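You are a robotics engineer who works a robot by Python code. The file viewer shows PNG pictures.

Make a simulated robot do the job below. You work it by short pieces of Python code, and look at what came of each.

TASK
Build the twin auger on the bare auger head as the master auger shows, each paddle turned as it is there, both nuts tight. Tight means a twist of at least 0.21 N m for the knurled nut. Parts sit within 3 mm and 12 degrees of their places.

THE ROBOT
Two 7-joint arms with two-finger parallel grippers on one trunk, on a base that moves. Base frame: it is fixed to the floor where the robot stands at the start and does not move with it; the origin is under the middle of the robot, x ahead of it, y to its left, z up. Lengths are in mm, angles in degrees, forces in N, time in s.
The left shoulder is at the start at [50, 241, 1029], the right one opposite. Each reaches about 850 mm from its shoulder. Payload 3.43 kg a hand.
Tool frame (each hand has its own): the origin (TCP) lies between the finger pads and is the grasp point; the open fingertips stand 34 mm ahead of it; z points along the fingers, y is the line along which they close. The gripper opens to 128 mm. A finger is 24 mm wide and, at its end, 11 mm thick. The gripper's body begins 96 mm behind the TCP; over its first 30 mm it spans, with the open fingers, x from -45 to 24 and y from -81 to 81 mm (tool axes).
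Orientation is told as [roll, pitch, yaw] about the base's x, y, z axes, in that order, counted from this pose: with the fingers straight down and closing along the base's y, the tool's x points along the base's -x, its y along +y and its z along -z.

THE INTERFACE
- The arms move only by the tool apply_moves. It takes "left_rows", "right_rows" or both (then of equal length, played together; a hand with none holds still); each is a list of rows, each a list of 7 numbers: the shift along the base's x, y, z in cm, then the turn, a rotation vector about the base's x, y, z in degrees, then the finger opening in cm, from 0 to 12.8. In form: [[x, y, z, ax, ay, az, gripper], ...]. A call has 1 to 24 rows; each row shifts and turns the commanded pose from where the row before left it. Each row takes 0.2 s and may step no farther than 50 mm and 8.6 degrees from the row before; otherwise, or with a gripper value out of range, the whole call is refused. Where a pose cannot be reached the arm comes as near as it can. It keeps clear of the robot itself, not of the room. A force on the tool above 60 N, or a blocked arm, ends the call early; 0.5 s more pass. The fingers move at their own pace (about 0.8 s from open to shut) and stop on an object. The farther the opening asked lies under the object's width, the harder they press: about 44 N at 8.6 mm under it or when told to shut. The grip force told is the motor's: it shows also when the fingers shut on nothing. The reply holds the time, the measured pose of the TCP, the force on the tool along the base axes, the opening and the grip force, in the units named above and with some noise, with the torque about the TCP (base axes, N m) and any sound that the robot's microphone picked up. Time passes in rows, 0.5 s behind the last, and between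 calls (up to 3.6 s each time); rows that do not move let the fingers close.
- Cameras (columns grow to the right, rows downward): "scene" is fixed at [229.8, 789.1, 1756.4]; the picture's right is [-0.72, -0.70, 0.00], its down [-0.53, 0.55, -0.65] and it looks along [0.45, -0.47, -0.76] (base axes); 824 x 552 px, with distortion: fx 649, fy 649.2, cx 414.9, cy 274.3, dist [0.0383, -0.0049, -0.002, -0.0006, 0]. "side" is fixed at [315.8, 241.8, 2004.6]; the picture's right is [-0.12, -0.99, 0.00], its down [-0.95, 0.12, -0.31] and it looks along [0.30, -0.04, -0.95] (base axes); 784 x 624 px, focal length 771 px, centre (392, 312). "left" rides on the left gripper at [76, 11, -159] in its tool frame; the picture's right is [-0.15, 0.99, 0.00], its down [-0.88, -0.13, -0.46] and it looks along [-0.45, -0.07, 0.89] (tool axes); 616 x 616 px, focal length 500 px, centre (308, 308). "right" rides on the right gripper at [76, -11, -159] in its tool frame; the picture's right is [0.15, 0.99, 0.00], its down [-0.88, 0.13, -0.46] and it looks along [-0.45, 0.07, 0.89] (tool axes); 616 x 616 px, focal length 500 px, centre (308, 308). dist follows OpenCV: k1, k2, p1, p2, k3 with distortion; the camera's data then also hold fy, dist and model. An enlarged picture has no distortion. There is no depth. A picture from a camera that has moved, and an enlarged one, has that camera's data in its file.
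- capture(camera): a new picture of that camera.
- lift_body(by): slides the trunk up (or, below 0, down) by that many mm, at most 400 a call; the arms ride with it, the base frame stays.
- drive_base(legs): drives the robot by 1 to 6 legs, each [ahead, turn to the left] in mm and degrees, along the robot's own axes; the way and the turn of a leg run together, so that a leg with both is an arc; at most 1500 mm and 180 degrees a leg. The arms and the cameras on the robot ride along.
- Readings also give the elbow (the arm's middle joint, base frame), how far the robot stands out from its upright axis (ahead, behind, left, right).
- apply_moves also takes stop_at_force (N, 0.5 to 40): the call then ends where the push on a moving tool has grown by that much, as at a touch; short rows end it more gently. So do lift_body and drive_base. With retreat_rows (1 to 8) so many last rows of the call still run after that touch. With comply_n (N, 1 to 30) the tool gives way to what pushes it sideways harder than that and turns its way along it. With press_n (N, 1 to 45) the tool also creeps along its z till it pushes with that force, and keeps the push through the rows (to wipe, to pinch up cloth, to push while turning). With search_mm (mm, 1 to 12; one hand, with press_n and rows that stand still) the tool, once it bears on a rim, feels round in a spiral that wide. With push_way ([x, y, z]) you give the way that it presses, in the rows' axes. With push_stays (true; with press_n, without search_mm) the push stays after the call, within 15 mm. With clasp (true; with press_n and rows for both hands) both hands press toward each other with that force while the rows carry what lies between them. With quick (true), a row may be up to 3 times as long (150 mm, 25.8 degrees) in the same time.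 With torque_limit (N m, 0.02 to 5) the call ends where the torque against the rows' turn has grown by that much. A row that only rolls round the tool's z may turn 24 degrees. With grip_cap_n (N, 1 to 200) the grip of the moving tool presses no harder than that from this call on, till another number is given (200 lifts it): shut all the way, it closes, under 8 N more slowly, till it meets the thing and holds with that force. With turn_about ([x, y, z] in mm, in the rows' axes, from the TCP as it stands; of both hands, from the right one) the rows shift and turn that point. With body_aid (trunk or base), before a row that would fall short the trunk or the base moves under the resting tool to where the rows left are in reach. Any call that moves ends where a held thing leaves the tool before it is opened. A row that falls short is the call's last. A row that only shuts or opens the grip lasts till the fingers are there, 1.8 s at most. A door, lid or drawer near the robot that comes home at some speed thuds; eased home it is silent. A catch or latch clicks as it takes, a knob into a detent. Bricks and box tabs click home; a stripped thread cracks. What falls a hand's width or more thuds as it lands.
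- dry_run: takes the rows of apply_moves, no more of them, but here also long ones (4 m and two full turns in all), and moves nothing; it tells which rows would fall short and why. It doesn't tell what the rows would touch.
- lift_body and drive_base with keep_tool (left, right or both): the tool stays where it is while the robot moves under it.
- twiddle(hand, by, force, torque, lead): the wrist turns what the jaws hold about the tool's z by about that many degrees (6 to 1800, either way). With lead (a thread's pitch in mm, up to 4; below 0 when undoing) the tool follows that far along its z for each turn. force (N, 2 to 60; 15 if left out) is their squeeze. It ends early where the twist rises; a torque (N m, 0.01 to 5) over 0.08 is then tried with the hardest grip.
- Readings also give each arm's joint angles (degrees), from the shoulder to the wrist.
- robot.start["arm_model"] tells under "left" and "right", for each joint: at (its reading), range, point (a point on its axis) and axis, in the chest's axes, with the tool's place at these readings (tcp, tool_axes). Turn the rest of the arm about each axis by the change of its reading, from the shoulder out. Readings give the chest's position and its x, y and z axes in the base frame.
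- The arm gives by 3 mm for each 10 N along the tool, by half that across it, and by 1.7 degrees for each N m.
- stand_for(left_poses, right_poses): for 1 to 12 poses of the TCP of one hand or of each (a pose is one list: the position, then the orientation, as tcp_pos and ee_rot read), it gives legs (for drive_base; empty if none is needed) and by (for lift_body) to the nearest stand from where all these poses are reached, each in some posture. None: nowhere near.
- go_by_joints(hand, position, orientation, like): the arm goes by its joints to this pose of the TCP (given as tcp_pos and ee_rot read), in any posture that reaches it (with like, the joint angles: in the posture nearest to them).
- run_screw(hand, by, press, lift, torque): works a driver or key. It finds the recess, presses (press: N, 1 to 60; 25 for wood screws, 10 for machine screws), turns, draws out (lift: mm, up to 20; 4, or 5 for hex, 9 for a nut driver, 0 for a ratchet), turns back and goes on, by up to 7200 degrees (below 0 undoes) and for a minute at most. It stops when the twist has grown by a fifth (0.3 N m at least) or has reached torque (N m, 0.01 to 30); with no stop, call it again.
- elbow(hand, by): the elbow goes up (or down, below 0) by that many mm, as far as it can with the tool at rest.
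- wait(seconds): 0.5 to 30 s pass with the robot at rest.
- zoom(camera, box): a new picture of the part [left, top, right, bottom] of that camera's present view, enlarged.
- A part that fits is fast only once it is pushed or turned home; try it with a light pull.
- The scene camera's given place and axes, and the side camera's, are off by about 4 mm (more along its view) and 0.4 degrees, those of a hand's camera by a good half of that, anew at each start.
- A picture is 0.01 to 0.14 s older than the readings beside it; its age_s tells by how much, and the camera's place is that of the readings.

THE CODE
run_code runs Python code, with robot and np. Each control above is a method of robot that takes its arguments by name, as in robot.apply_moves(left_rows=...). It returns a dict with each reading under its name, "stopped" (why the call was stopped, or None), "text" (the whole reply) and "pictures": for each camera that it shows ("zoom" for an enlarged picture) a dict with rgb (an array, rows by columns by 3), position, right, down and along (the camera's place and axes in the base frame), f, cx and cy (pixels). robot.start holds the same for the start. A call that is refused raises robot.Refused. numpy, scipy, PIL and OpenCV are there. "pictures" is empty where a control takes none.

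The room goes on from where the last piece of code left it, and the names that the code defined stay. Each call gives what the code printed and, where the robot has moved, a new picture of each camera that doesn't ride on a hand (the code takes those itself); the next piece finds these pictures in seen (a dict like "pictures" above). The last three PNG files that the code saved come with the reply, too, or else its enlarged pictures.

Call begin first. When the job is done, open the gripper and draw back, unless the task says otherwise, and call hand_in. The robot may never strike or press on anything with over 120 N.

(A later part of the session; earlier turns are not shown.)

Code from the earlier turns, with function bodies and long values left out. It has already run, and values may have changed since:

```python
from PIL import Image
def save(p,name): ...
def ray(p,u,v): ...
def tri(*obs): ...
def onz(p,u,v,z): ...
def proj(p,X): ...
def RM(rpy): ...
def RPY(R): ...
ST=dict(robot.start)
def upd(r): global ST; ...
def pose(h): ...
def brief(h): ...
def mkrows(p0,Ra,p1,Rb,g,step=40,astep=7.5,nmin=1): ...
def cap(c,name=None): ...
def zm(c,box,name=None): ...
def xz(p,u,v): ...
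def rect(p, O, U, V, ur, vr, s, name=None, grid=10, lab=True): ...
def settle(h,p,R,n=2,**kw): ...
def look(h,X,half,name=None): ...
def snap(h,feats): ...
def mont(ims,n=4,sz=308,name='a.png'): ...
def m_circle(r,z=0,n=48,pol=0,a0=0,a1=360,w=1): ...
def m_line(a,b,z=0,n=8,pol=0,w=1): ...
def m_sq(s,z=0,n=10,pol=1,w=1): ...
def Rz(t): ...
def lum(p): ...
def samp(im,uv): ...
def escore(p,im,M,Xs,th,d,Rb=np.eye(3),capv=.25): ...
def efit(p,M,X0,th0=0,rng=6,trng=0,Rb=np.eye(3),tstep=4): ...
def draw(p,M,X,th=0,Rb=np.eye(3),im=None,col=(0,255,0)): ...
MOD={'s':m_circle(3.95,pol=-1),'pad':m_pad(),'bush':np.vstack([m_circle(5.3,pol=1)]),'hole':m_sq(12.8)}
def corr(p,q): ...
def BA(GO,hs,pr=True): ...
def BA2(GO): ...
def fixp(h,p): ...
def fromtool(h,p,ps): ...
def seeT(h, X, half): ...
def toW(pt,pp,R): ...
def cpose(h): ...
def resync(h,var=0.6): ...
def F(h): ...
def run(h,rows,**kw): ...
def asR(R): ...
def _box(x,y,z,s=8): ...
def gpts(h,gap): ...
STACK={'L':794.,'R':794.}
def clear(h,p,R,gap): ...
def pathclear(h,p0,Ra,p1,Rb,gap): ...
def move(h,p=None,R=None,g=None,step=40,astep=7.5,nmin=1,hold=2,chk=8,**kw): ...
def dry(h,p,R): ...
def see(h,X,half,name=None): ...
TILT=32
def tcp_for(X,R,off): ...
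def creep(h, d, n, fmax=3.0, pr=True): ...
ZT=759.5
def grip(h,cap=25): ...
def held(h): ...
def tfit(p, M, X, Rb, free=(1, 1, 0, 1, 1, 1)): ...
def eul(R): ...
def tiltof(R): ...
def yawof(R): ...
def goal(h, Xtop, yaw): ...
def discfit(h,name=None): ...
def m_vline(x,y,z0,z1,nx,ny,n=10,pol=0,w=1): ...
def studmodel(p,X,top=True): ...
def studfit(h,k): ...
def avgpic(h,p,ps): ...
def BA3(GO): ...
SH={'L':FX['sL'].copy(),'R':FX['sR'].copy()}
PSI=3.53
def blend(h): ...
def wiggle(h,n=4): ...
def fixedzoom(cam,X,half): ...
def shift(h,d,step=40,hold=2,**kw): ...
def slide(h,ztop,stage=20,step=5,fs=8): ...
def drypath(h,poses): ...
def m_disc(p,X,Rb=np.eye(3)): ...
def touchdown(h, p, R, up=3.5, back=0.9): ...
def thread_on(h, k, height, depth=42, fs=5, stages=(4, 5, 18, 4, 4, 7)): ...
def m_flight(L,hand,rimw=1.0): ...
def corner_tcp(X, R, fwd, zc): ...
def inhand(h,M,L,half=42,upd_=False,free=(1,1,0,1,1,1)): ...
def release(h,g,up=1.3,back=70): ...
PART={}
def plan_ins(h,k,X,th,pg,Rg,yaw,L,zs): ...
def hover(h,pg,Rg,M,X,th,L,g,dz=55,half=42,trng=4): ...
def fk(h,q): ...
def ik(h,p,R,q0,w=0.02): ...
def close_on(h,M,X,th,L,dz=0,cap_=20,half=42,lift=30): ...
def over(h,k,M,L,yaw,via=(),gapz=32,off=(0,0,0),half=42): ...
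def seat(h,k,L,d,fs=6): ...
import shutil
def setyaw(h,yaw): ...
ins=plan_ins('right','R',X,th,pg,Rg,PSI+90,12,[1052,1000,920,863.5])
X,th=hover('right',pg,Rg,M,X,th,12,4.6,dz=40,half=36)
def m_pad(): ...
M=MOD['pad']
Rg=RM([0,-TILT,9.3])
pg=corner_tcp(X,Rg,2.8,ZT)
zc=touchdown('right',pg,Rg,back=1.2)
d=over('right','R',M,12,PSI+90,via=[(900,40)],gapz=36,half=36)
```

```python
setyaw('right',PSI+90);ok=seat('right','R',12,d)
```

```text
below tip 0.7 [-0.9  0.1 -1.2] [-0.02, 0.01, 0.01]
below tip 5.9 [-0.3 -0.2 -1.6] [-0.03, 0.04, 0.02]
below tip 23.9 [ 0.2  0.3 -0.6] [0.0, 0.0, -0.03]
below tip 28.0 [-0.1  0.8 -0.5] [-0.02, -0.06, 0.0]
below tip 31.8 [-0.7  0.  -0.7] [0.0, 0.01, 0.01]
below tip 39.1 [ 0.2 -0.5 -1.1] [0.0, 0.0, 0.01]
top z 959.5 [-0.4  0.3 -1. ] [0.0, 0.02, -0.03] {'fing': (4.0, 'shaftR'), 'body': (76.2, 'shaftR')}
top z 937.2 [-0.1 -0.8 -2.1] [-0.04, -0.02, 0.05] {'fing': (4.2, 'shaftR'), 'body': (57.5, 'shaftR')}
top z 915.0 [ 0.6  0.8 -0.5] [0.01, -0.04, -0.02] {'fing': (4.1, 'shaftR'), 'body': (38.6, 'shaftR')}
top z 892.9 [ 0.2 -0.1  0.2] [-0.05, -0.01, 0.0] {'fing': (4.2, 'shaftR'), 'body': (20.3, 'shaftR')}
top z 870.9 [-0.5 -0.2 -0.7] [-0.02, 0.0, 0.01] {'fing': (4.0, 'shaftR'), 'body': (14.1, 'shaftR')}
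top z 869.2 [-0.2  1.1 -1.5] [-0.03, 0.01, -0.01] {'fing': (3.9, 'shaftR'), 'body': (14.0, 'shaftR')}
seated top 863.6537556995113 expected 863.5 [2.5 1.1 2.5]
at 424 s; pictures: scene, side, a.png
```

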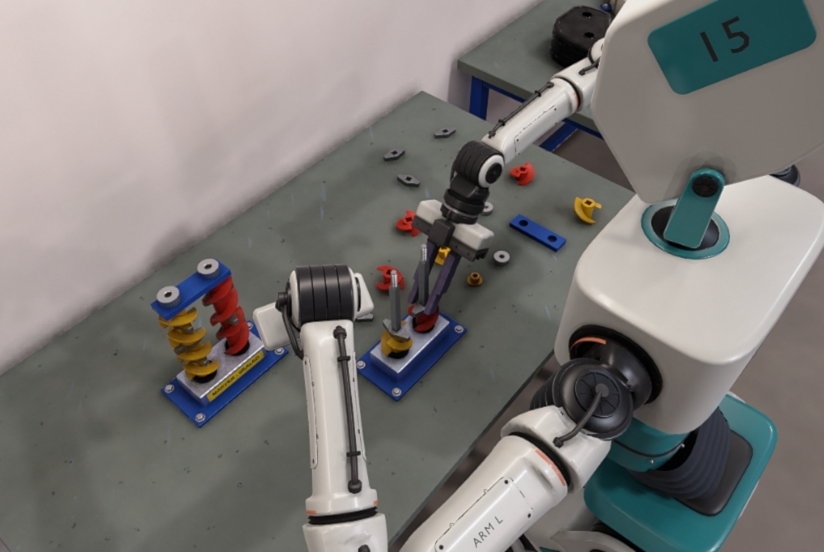

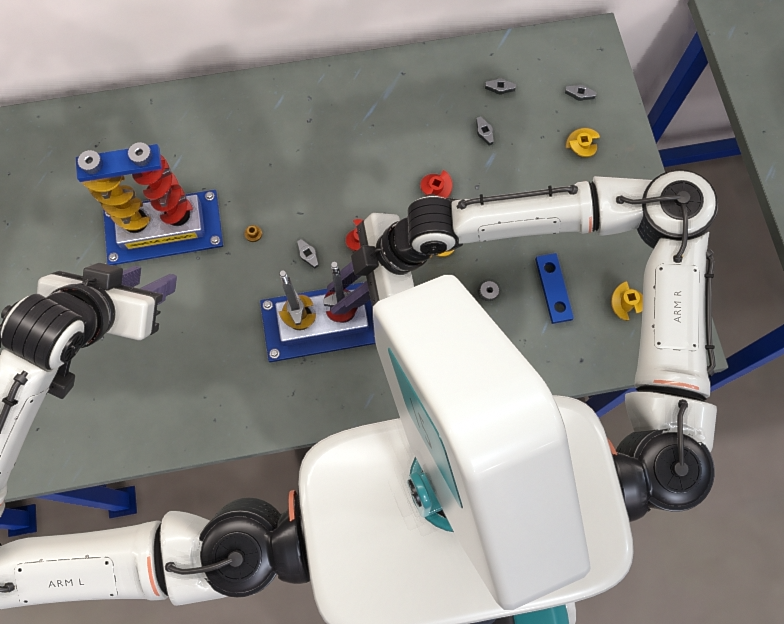

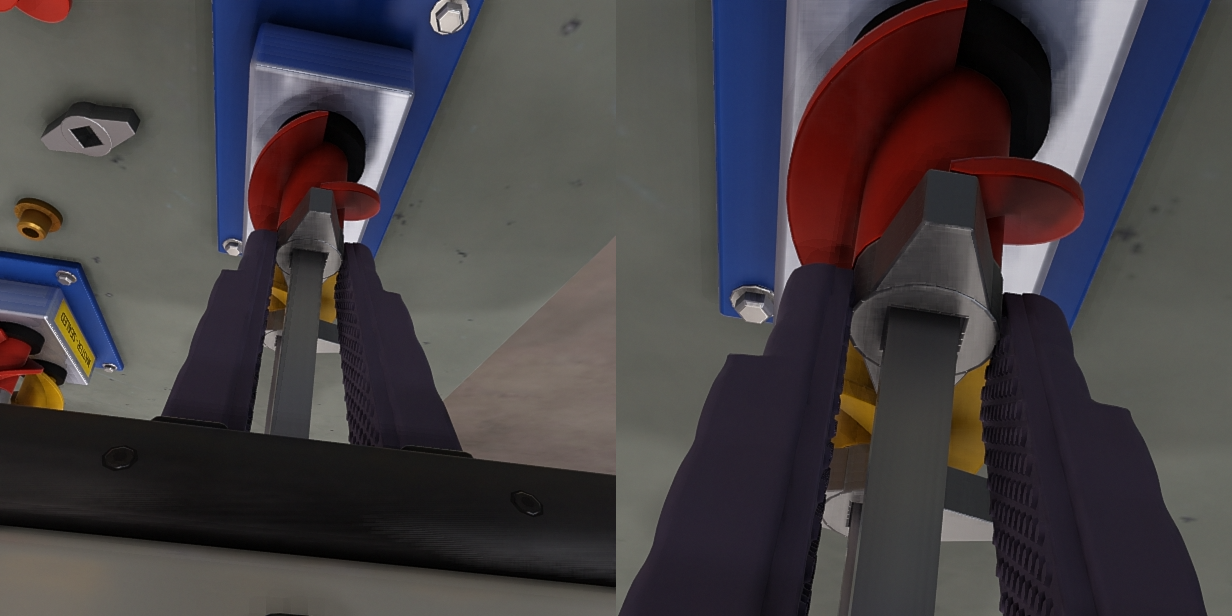

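```python
release('right',3.8,back=60);STACK['R']=863.5
X,th=PART['y1'];Rg=RM([0,0,th]);pg=np.array([X[0],X[1],ZT+4+34])
r=move('right',[760,130,960],[0,-20,50],g=8.2)
ins=plan_ins('right','L',X,th,pg,Rg,PSI+90,26,[1050,1000,920,905]);print(RPY(ins[0][1]),[clear('right',p,R,68) for p,R in ins],clear('right',pg,Rg,82))
print(drypath('right',[(pg+[0,0,130],Rg),(pg,Rg),(pg+[0,0,270],Rg)]+ins))
M=m_flight(26,1);r=move('right',pg+[0,0,130],Rg,g=8.2);X,th=hover('right',pg,Rg,M,X,th,26,8.2,dz=45)
```

```text
right t 425.7 p [708.4, 263.5, 888.3] r [-0.6, -31.6, 94.3] F [-0.8, 0.3, 0.2] T [0.01, -0.02, 0.0] gap 38.2 gf 0.0 stop None
right t 429.0 p [709.7, 231.8, 947.6] r [-0.6, -31.6, 94.3] F [0.1, -0.1, 0.1] T [-0.03, -0.01, 0.01] gap 38.2 gf 0.1 stop None
[ 0.    0.   93.53] [{'fing': (32.6, 'shaftL'), 'body': (149.7, 'shaftL')}, {'fing': (26.0, 'shaftL'), 'body': (99.7, 'shaftL')}, {'fing': (26.0, 'shaftL'), 'body': (19.7, 'shaftL')}, {'fing': (20.4, 'stackL'), 'body': (4.7, 'shaftL')}] {'fing': (4.0, 'table'), 'body': (96.5, 'box')}
right hand would fall short: row 7, 8, 9 (row 7: the arm would meet the robot's body; short by 28.0 mm and 13.0 degrees; another posture of the arm reaches the last pose; with body_aid the robot looks for a place from which the rows are in reach)
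right t 435.9 p [820.3, 96.0, 839.1] r [0.0, 0.1, -40.4] F [0.5, -1.1, 0.0] T [-0.01, -0.03, 0.0] gap 82.0 gf 0.1 stop None
[670.9, -140.2, 1184.5] [106.9, 17.8, -121.1, 84.3, 110.2, -67.0, 101.6]
seen [820.43  95.89 785.5 ] -40.5 0.95 d [0.22 0.11 0.  ]
at 436 s; pictures: scene, side, a.png
```

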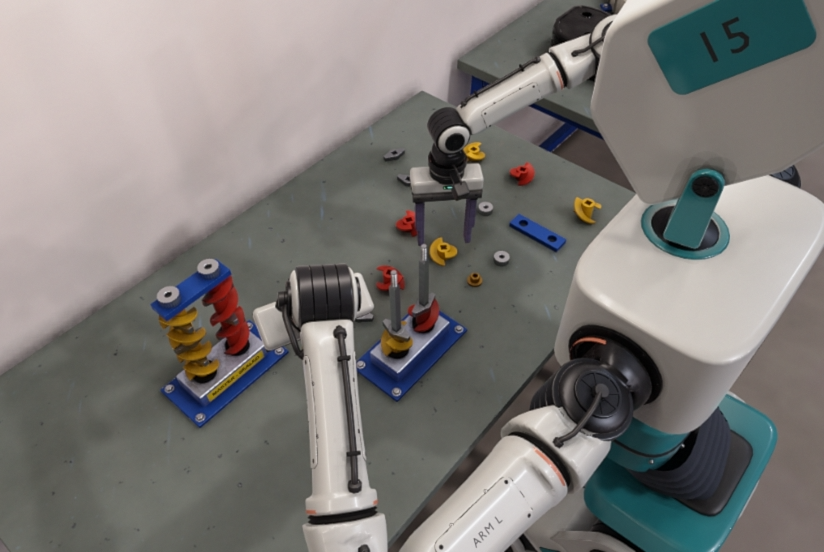

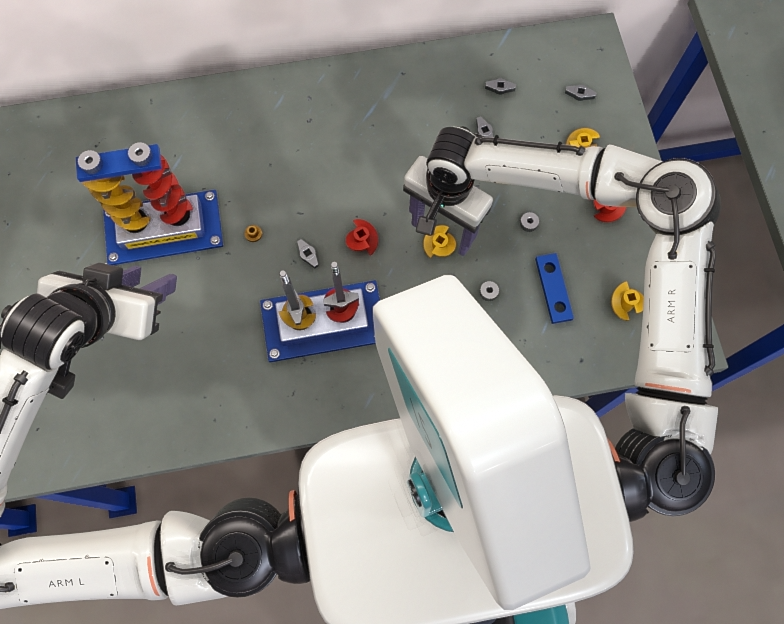

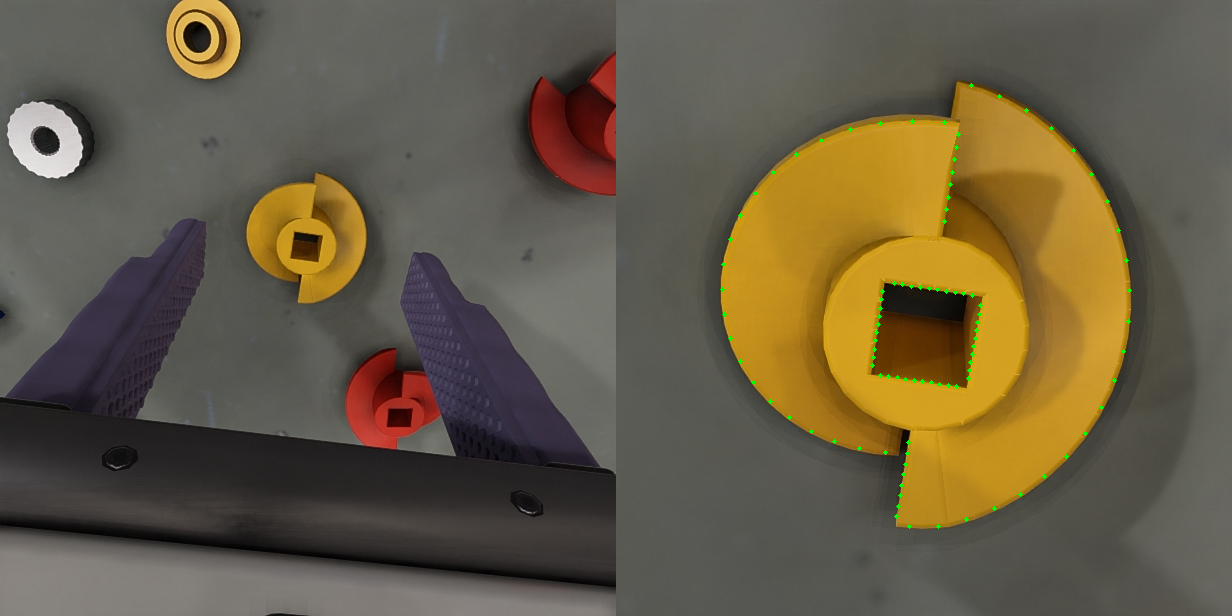

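```python
for t in(0,8,14,20):
    Rt_=RM([0,-t,th]);pt_=np.array([X[0],X[1],ZT+13])-Rt_@[0,0,25]
    ins=plan_ins('right','L',X,th,pt_,Rt_,PSI+90,26,[1050,1000,950,905]);print(t,clear('right',*ins[-1],68))
    print('   ',drypath('right',[(pt_+[0,0,270],Rt_)]+ins))
```

```text
0 {'fing': (20.4, 'stackL'), 'body': (4.7, 'shaftL')}
    right hand would fall short: row 4, 5, 6 (row 4: the arm would meet the robot's body; short by 28.0 mm and 13.0 degrees; another posture of the arm reaches the last pose; with body_aid the robot looks for a place from which the rows are in reach)
8 {'fing': (19.5, 'stackL'), 'body': (5.0, 'shaftL')}
    every row is in reach
14 {'fing': (18.4, 'stackL'), 'body': (6.4, 'shaftL')}
    every row is in reach
20 {'fing': (17.4, 'stackL'), 'body': (-2.6, 'shaftR')}
    every row is in reach
at 436 s; pictures: scene, side
```

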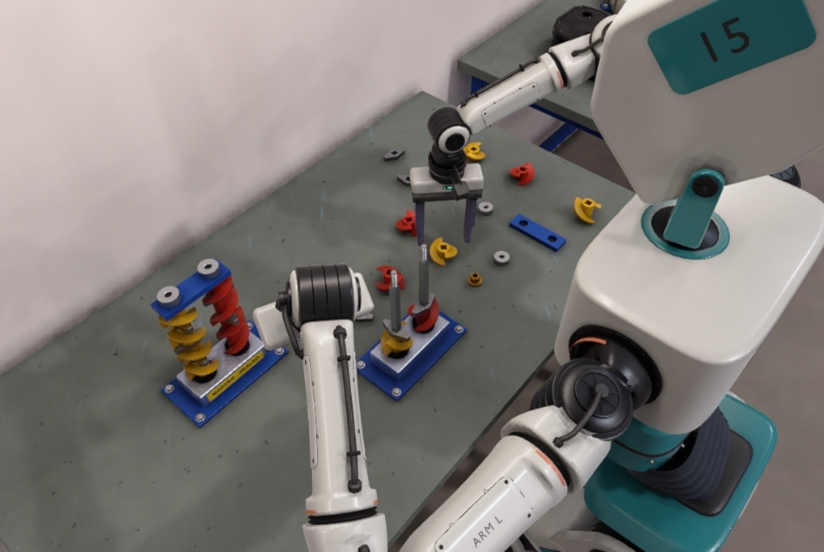

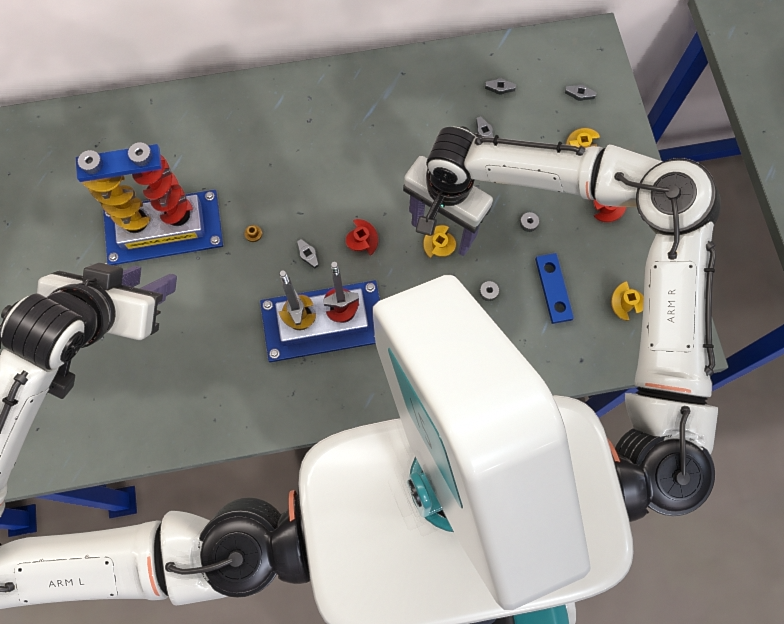

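```python
Rg=RM([0,-13,th]);pg=np.array([X[0],X[1],ZT+13])-Rg@[1,0,26.5]
r=move('right',pg+[0,0,42],Rg);r=move('right',pg+[0,0,15],Rg,step=12,stop_at_force=6);r=move('right',pg,Rg,step=6,chk=None,stop_at_force=5);wiggle('right',2)
close_on('right',M,X,th,26)
shutil.copy('a.png','b.png')
d=over('right','L',M,26,PSI+90,via=[(800,110)],gapz=45)
XR,i2=studfit('right','R');Image.fromarray(i2).save('c.png')
```

```text
before [819.72  95.4  785.5 ] -40.76 0.88
right t 443.7 p [815.7, 100.1, 798.1] r [0.1, -13.1, -40.6] F [0.2, 0.6, -0.2] T [-0.01, -0.02, -0.02] gap 55.2 gf 16.8 stop None
after  [820.22  96.2  785.5 ] -40.73 0.85
hold [-2.59  0.27 13.82]
in hand: d [ 0.03 -0.03  0.  ] dth 0.04 0.76 | free d [ 0.02 -0.01  0.  ] tilt [-0.34  0.47] yaw -40.76 0.57
right t 444.8 p [815.5, 99.0, 828.3] r [0.1, -13.1, -40.6] F [-0.7, -0.6, -1.2] T [-0.02, -0.02, 0.05] gap 55.2 gf 17.2 stop None
goal [ 705.01  339.65 1092.13] [  0.1  -13.1   93.66]
right t 451.7 p [705.2, 338.9, 1091.3] r [0.3, -12.9, 93.5] F [-0.2, 0.4, -0.5] T [-0.02, -0.02, 0.03] gap 55.2 gf 17.5 stop None
[115.3, -9.3, -81.5, 63.2, 114.2, -91.9, -12.8] [640.9, 5.9, 1240.7]
in hand: d [-0.09  0.    0.  ] dth 0.38 0.8 | free d [-0.1   0.02 -0.  ] tilt [0.82 0.35] yaw 93.7 0.6
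stud L [-0.47 -1.29  0.  ] 0.66
diff [ 0.17  1.02 70.9 ] part yaw 93.71308326938704 tilt [0.18 0.21]
stud R [-0.57 -1.36  0.  ] 0.77
at 455 s; pictures: scene, side, b.png, a.png, c.png
```

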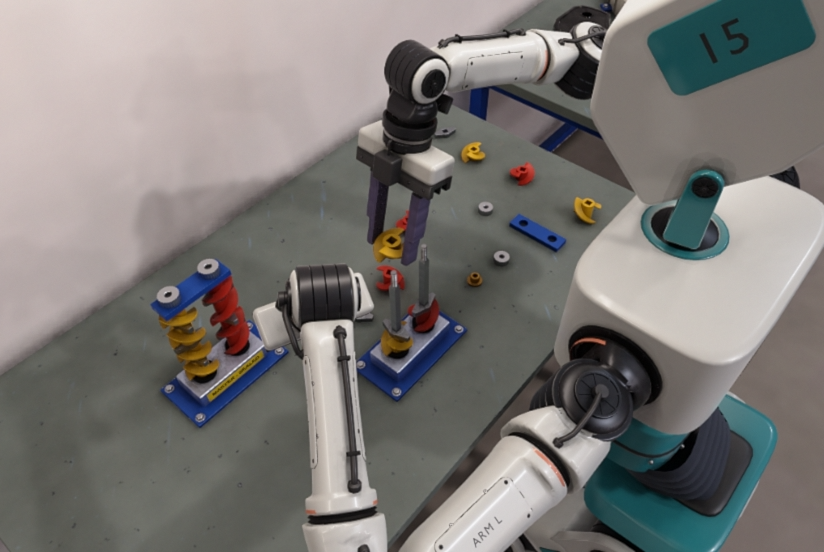

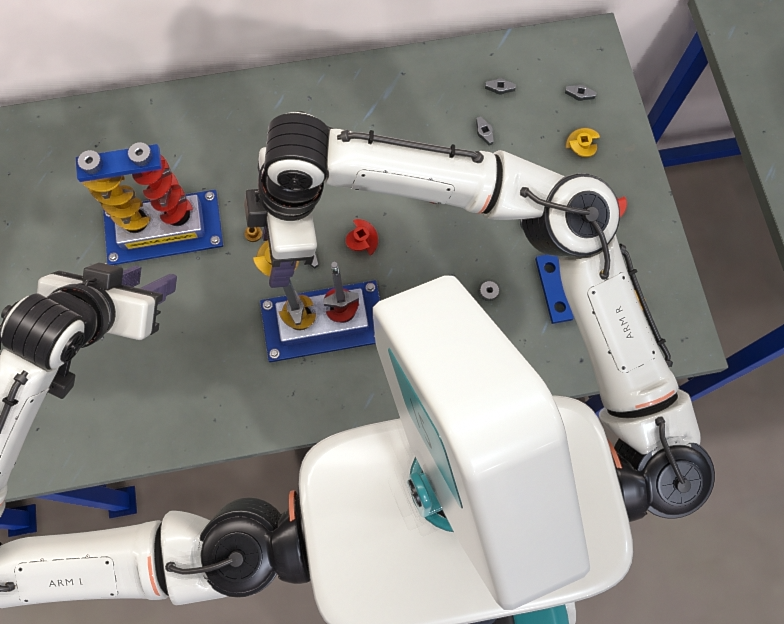

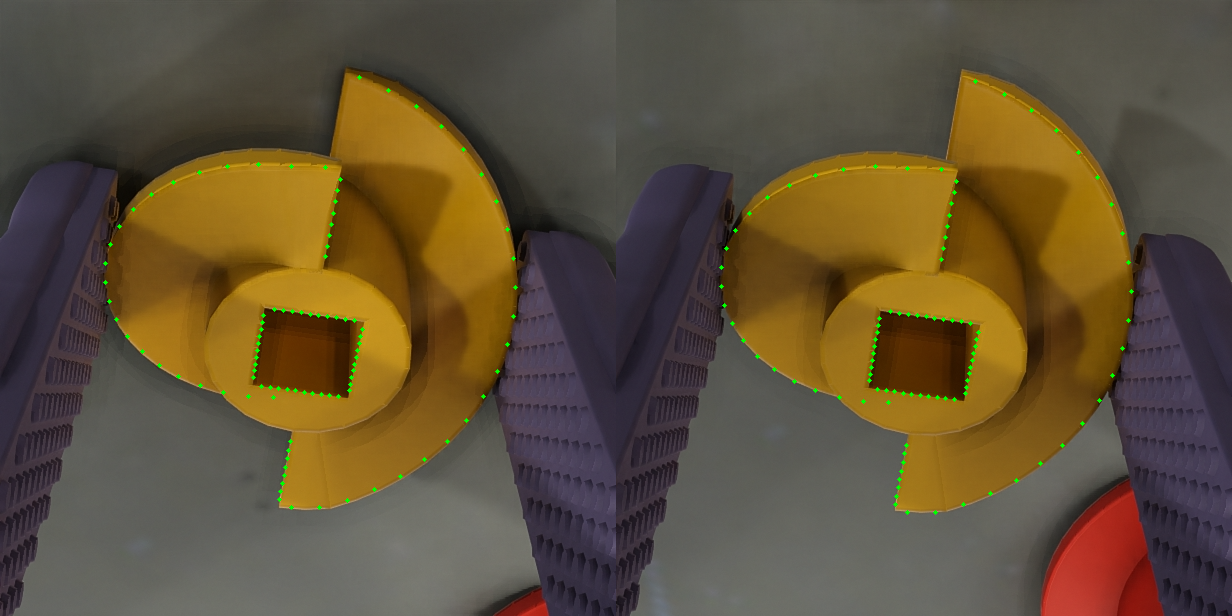

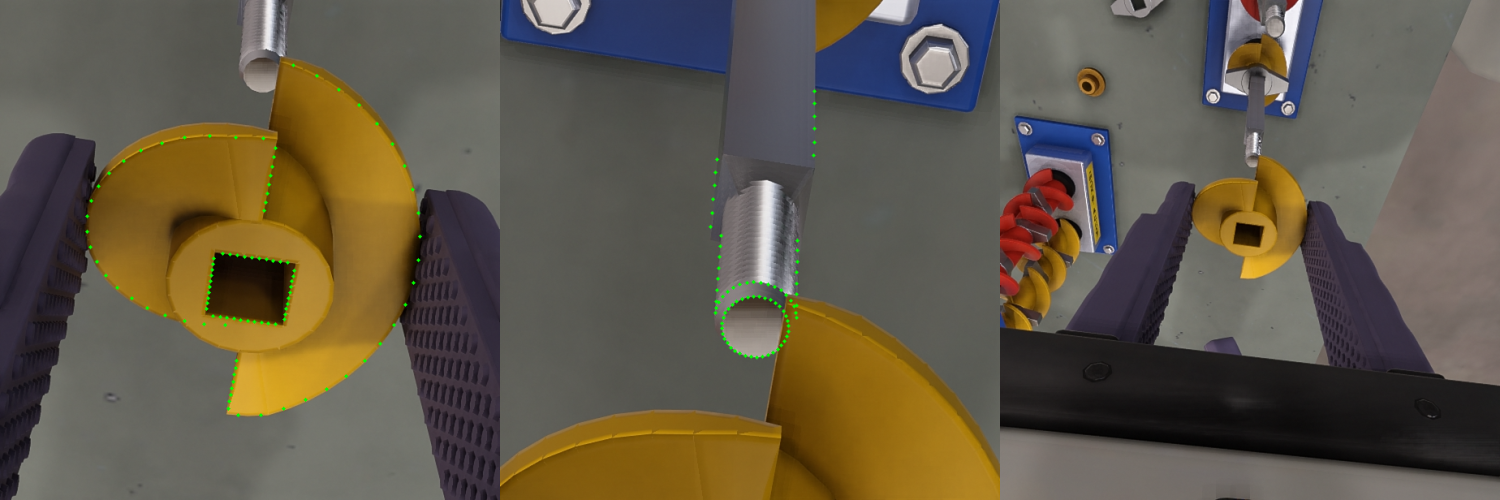

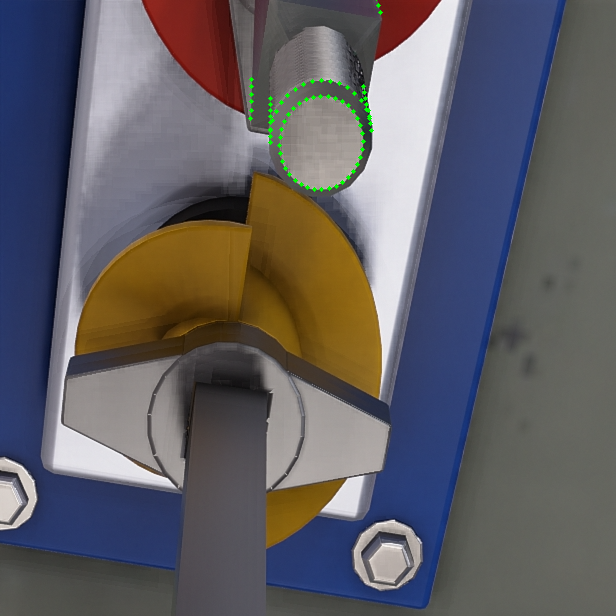

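```python
def lowest(h,k,L,m=6.5):
    pp,R=cpose(h);z0=held(h)[0][2]
    for z in np.arange(STACK[k]+L,z0,1.):
        if clear(h,pp+[0,0,z-z0],R,ST[h+'_finger_gap'])['body'][0]>=m:return z
r=shift('right',[-d[0],-d[1],0]);zl=lowest('right','L',26);print(zl)
ok=thread_on('right','L',26,fs=6)
if ok: ok=slide('right',zl,stage=20,step=4,fs=6)
print(ST['right_joint angles']);p=see('right',held('right')[0]-[0,0,20],55);mont([cap('right')['rgb'],p['rgb']],2,616)
```

```text
904.5
below tip 0.8 [ 0.8  0.  -0.8] [-0.01, 0.0, 0.02]
below tip 5.9 [ 0.8 -0.6 -0.1] [0.0, -0.04, 0.01]
below tip 24.0 [ 0.2 -0.3  0.1] [0.01, 0.02, 0.04]
below tip 28.0 [-0.2 -0.1  0.5] [0.02, -0.02, 0.04]
below tip 31.9 [-0.5  0.5 -0.5] [-0.03, 0.0, 0.0]
below tip 39.2 [-0.1  0.4 -0.3] [-0.03, 0.02, -0.04]
top z 974.9 [-0.6 -0.5  0. ] [0.01, -0.01, -0.02] {'fing': (19.2, 'shaftL'), 'body': (69.2, 'shaftR')}
top z 954.9 [ 0.1 -0.1  0.2] [0.04, -0.02, -0.02] {'fing': (18.9, 'shaftL'), 'body': (49.6, 'shaftR')}
top z 934.9 [-0.2  0.5  0.4] [0.01, 0.0, 0.01] {'fing': (19.0, 'shaftL'), 'body': (30.8, 'shaftR')}
top z 914.9 [1.1 0.1 0.9] [-0.01, 0.03, 0.01] {'fing': (19.3, 'shaftL'), 'body': (15.3, 'shaftR')}
top z 904.5 [ 0.1  0.3 -0.1] [0.0, -0.04, -0.04] {'fing': (18.0, 'stackL'), 'body': (7.0, 'shaftL')}
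[100.2, -5.7, -94.6, 78.7, 102.9, -73.8, -6.9]
at 472 s; pictures: scene, side, a.png
```

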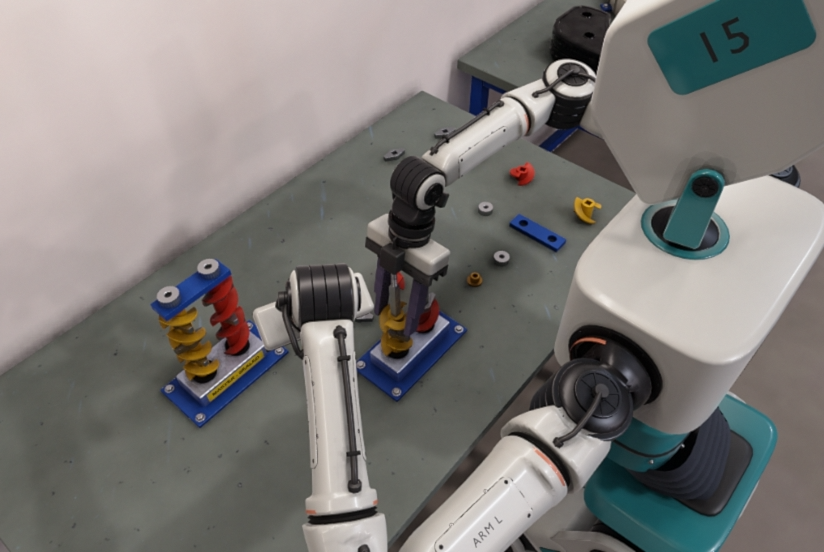

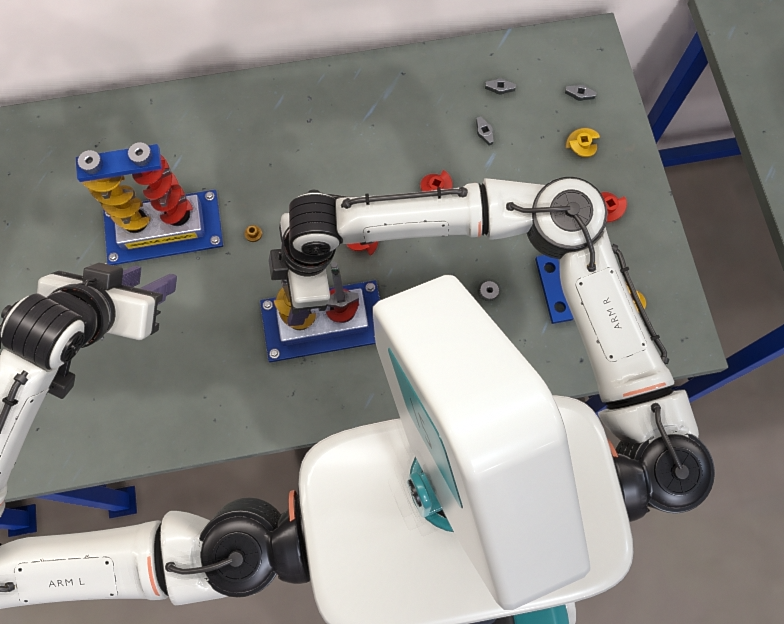

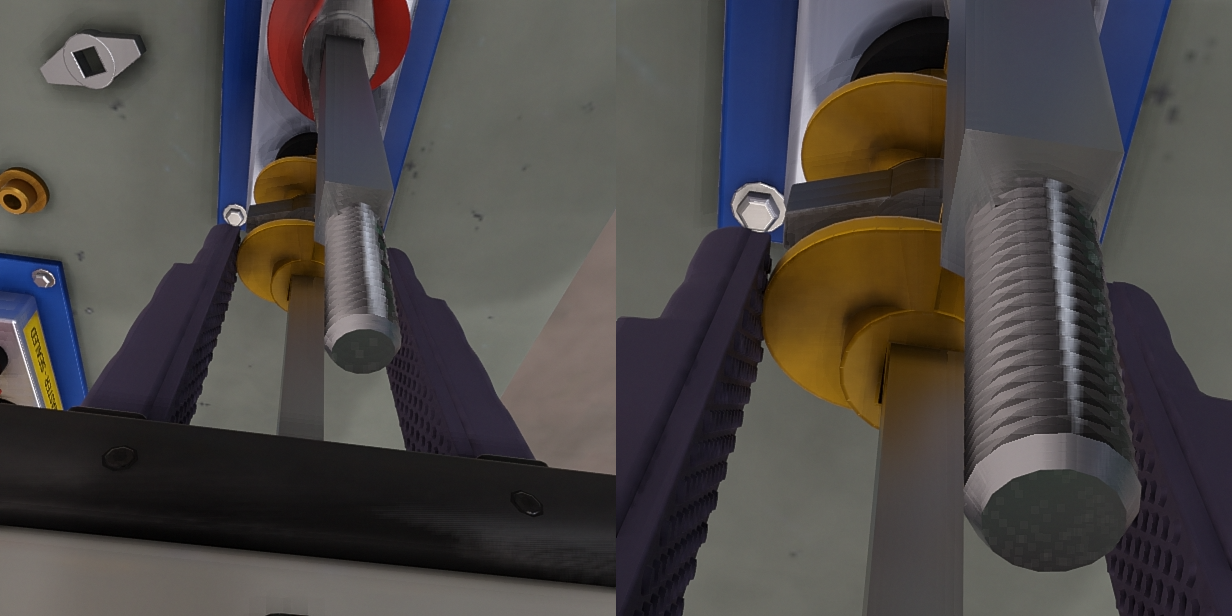

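```python
r=move('right',g=7.0,hold=3,chk=None);brief('right');STACK['L']=889.5
r=shift('right',[0,0,150],step=25,chk=4);p=see('right',[*SH['L'][:2],870],70,'b.png')
X,th=PART['r2'];Rg=RM([0,-TILT,th]);pg=corner_tcp(X,Rg,3.5,ZT+2.5)
ins=plan_ins('right','R',X,th,pg,Rg,PSI+90,26,[1070,1000,920,889.5]);print(RPY(ins[0][1]),[clear('right',p,R,68) for p,R in ins],clear('right',pg,Rg,82))
r=move('right',[820,150,1070],[0,-20,30],g=8.2)
print(drypath('right',[(pg+[0,0,130],Rg),(pg,Rg),(pg+[-50,0,280],Rg)]+ins))
M=m_flight(26,-1);r=move('right',pg+[0,0,130],Rg,g=8.2);X,th=hover('right',pg,Rg,M,X,th,26,8.2,dz=45)
```

```text
right t 473.6 p [704.8, 339.2, 917.6] r [0.3, -12.9, 93.4] F [0.3, 0.4, 0.1] T [-0.03, 0.02, 0.0] gap 69.9 gf 0.0 stop None
[  0.   -32.    93.53] [{'fing': (46.3, 'shaftR'), 'body': (160.5, 'shaftR')}, {'fing': (26.0, 'shaftR'), 'body': (100.7, 'shaftR')}, {'fing': (26.0, 'shaftR'), 'body': (32.9, 'shaftR')}, {'fing': (6.7, 'stackR'), 'body': (16.1, 'shaftR')}] {'fing': (2.5, 'table'), 'body': (59.0, 'box')}
every row is in reach
right t 481.9 p [918.8, 93.4, 840.3] r [-0.1, -32.0, -30.8] F [-0.2, -0.5, 0.4] T [0.04, -0.01, 0.01] gap 82.2 gf 0.0 stop None
[680.0, -83.2, 1159.9] [101.1, 7.8, -120.0, 77.3, 75.1, -72.8, 108.9]
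seen [928.39  86.63 785.5 ] -31.36 0.78 d [ 0.35 -0.34  0.  ]
at 482 s; pictures: scene, side, b.png, a.png
```

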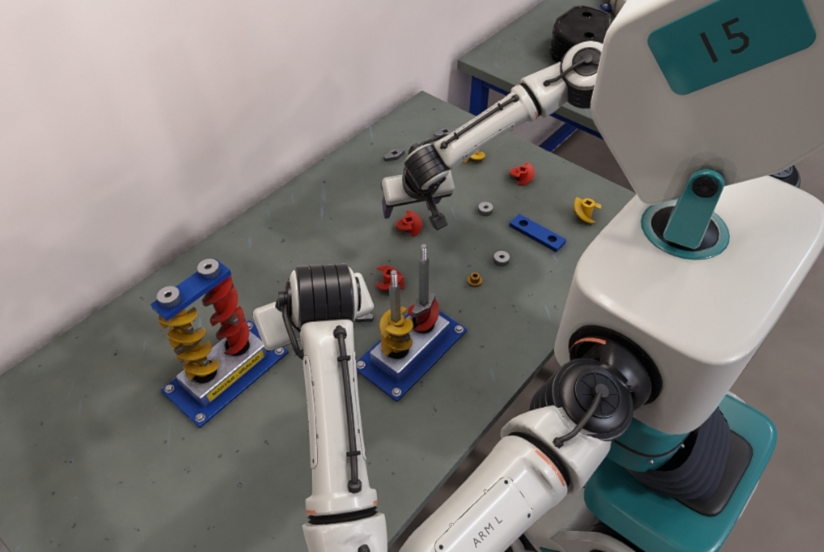

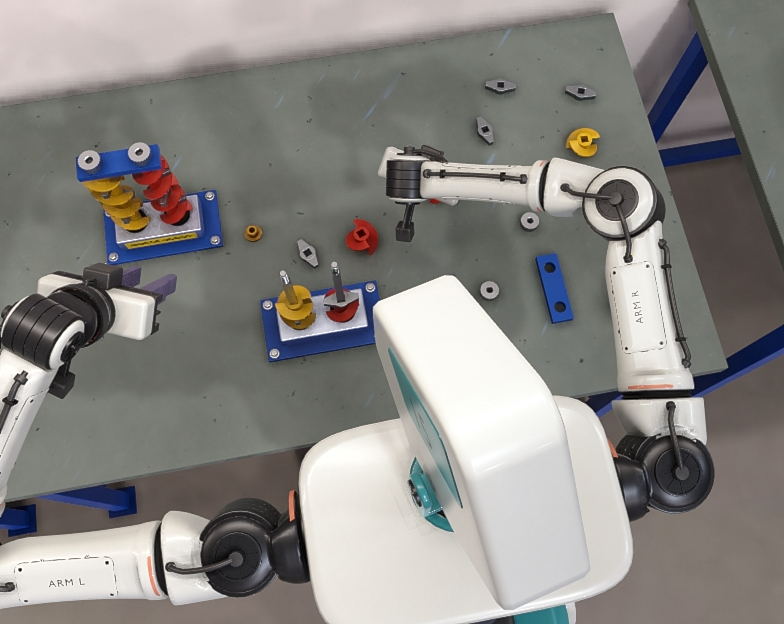

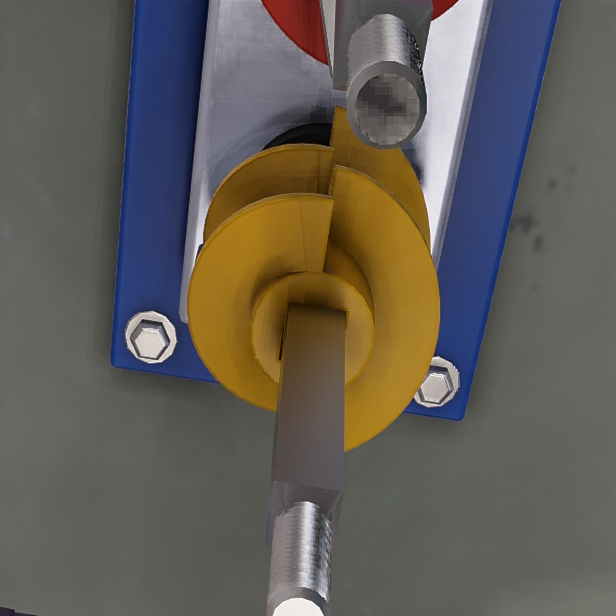

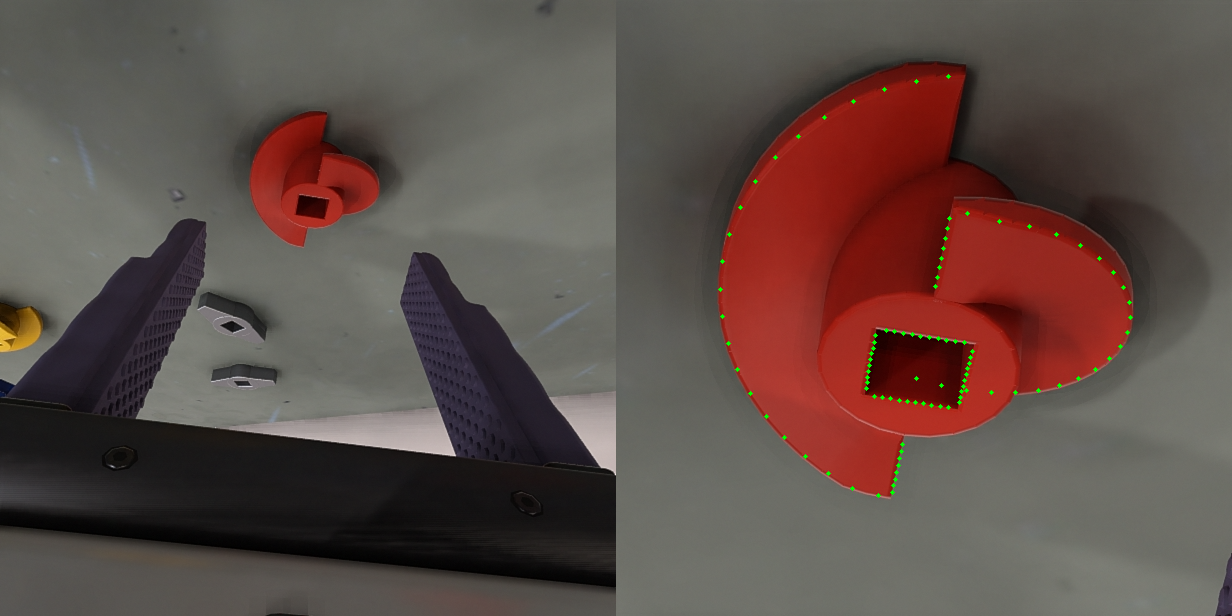

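```python
pg=corner_tcp(X,Rg,3.5,ZT);r=move('right',pg+[0,0,22],Rg,step=15,stop_at_force=6)
zc=touchdown('right',pg,Rg,back=2.5);close_on('right',M,X,th,26,zc-pg[2]+0.2)
shutil.copy('a.png','b.png')
d=over('right','R',M,26,PSI+90,via=[(880,80)],gapz=36)
```

```text
touch at 794.3 expected 794.7 [ 0.  -0.4  3.5]
before [929.84  85.86 785.28] -31.52 0.78
right t 492.2 p [918.0, 92.9, 795.1] r [-0.2, -32.1, -31.5] F [-1.1, -0.3, 0.1] T [-0.01, 0.01, 0.01] gap 55.2 gf 16.9 stop None
after  [929.13  86.36 785.28] -31.48 0.79
hold [-4.73  0.29 15.8 ]
in hand: d [ 0.02  0.01 -0.  ] dth 0.01 0.79 | free d [0.01 0.   0.  ] tilt [-0.27 -0.43] yaw -31.45 0.61
right t 493.3 p [919.1, 91.5, 827.4] r [-0.2, -32.1, -31.5] F [-0.4, -0.7, 0.3] T [0.02, 0.0, 0.02] gap 55.2 gf 17.1 stop None
goal [ 709.79  260.92 1081.12] [ -0.2  -32.1   93.51]
right t 500.0 p [710.9, 260.4, 1082.8] r [0.0, -31.9, 93.1] F [-0.5, -0.4, -0.4] T [0.0, 0.0, 0.05] gap 55.2 gf 17.0 stop None
[107.6, 19.7, -79.6, 95.3, 114.5, -72.7, -10.7] [661.2, -149.2, 1200.8]
in hand: d [-0.05 -0.09  0.  ] dth -1.8 0.86 | free d [-0.06 -0.11  0.  ] tilt [-0.52  0.28] yaw 91.41 0.61
stud R [-0.48  0.31  0.  ] 0.88
diff [ 1.7  -0.48 61.61] part yaw 91.41670137335612 tilt [0.15 0.21]
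at 503 s; pictures: scene, side, b.png, a.png
```

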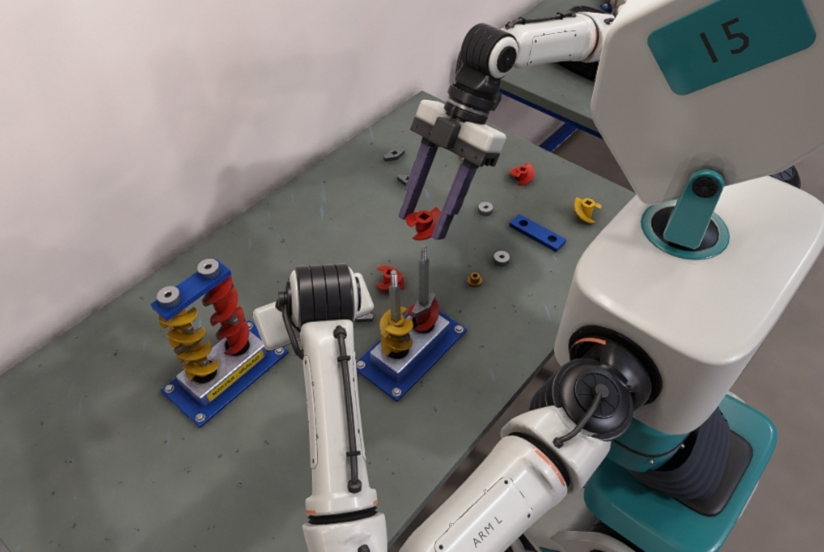

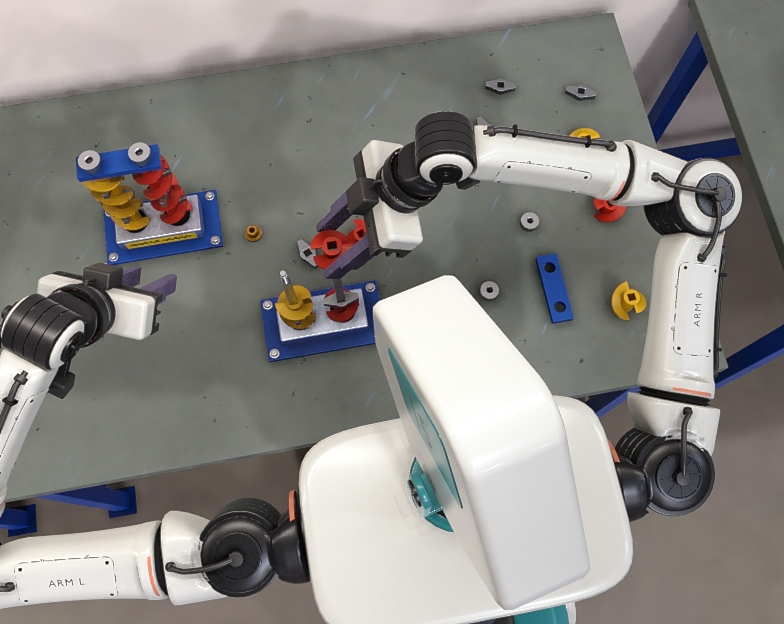

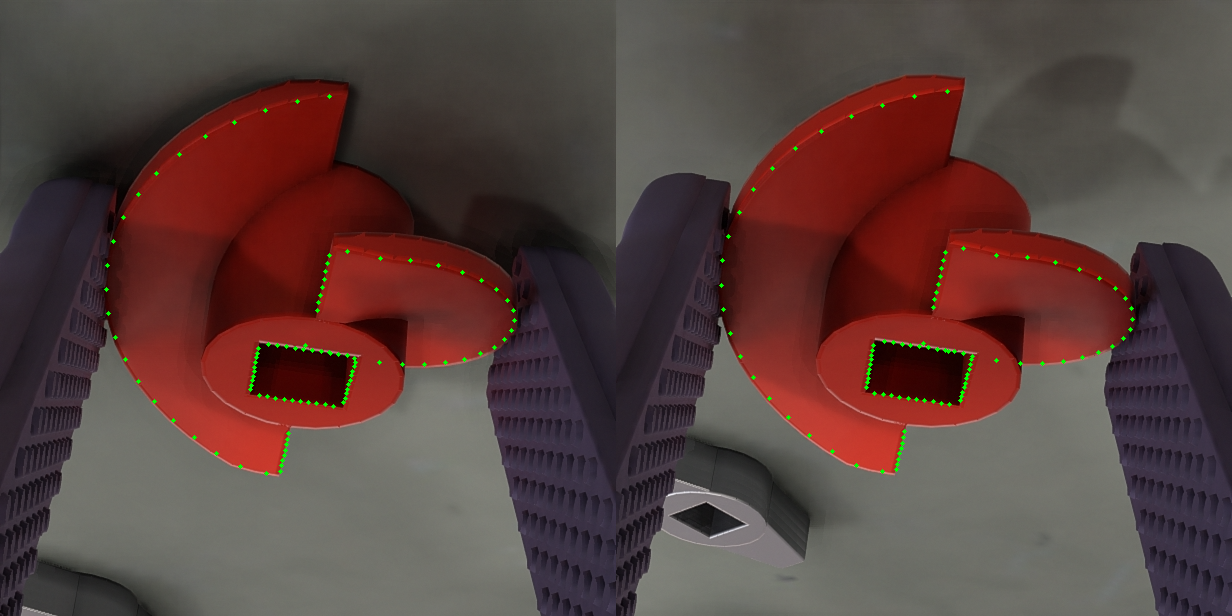

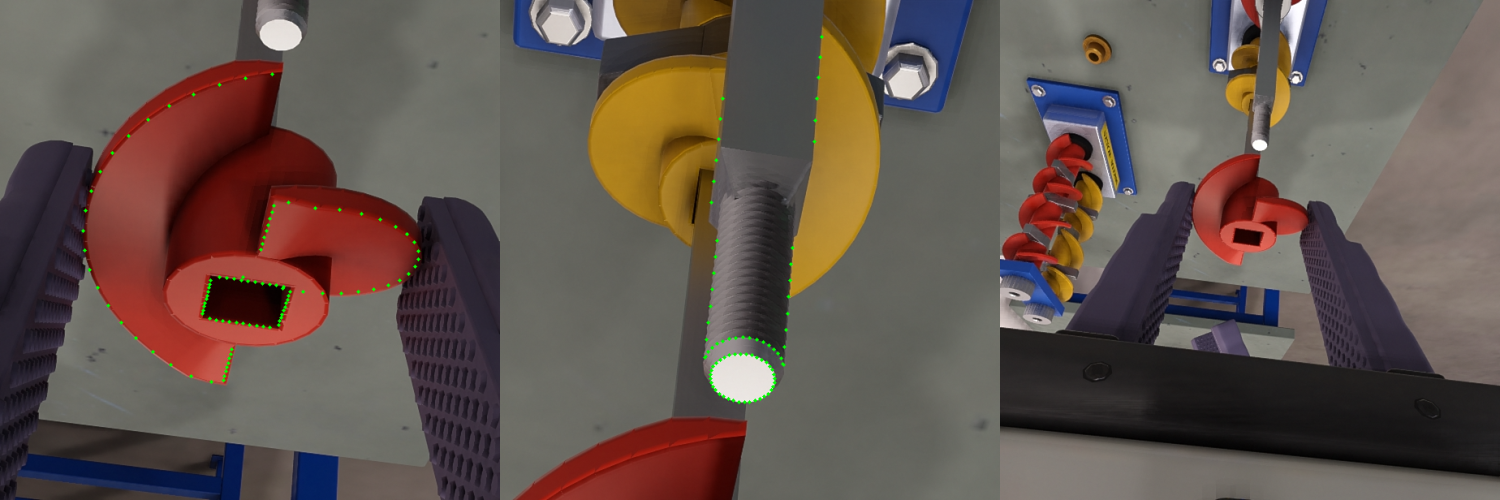

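```python
setyaw('right',PSI+90-1.3);ok=seat('right','R',26,d)
```

```text
below tip 1.2 [0.7 0.6 0.3] [0.01, -0.02, -0.01]
below tip 6.1 [-0.5 -0.5  0. ] [0.0, 0.01, -0.01]
below tip 24.2 [ 0.5 -0.5 -1.1] [-0.04, 0.04, -0.02]
below tip 28.2 [-0.2  0.8 -1.1] [-0.05, 0.0, 0.0]
below tip 32.2 [-0.4 -0.3 -0.7] [0.04, 0.01, 0.04]
below tip 39.1 [ 0.6 -0.2  0.1] [0.01, 0.0, -0.02]
top z 972.9 [1.3 1.6 0.6] [0.05, -0.05, -0.01] {'fing': (19.1, 'shaftR'), 'body': (77.6, 'shaftR')}
top z 950.8 [ 0.5  0.3 -0.6] [-0.03, -0.05, 0.02] {'fing': (19.0, 'shaftR'), 'body': (58.9, 'shaftR')}
top z 928.8 [ 0.1 -0.2 -0.5] [0.01, -0.01, -0.01] {'fing': (18.8, 'shaftR'), 'body': (40.2, 'shaftR')}
top z 906.8 [-0.5 -0.5  0.1] [0.04, 0.01, 0.01] {'fing': (18.7, 'shaftR'), 'body': (22.4, 'shaftR')}
top z 895.6 [ 0.2 -0.6 -0.5] [0.01, 0.02, 0.0] {'fing': (7.6, 'stackR'), 'body': (17.1, 'shaftR')}
seated top 888.1672507107477 expected 889.5 [2.2 1.8 2. ]
at 526 s; pictures: scene, side, a.png
```

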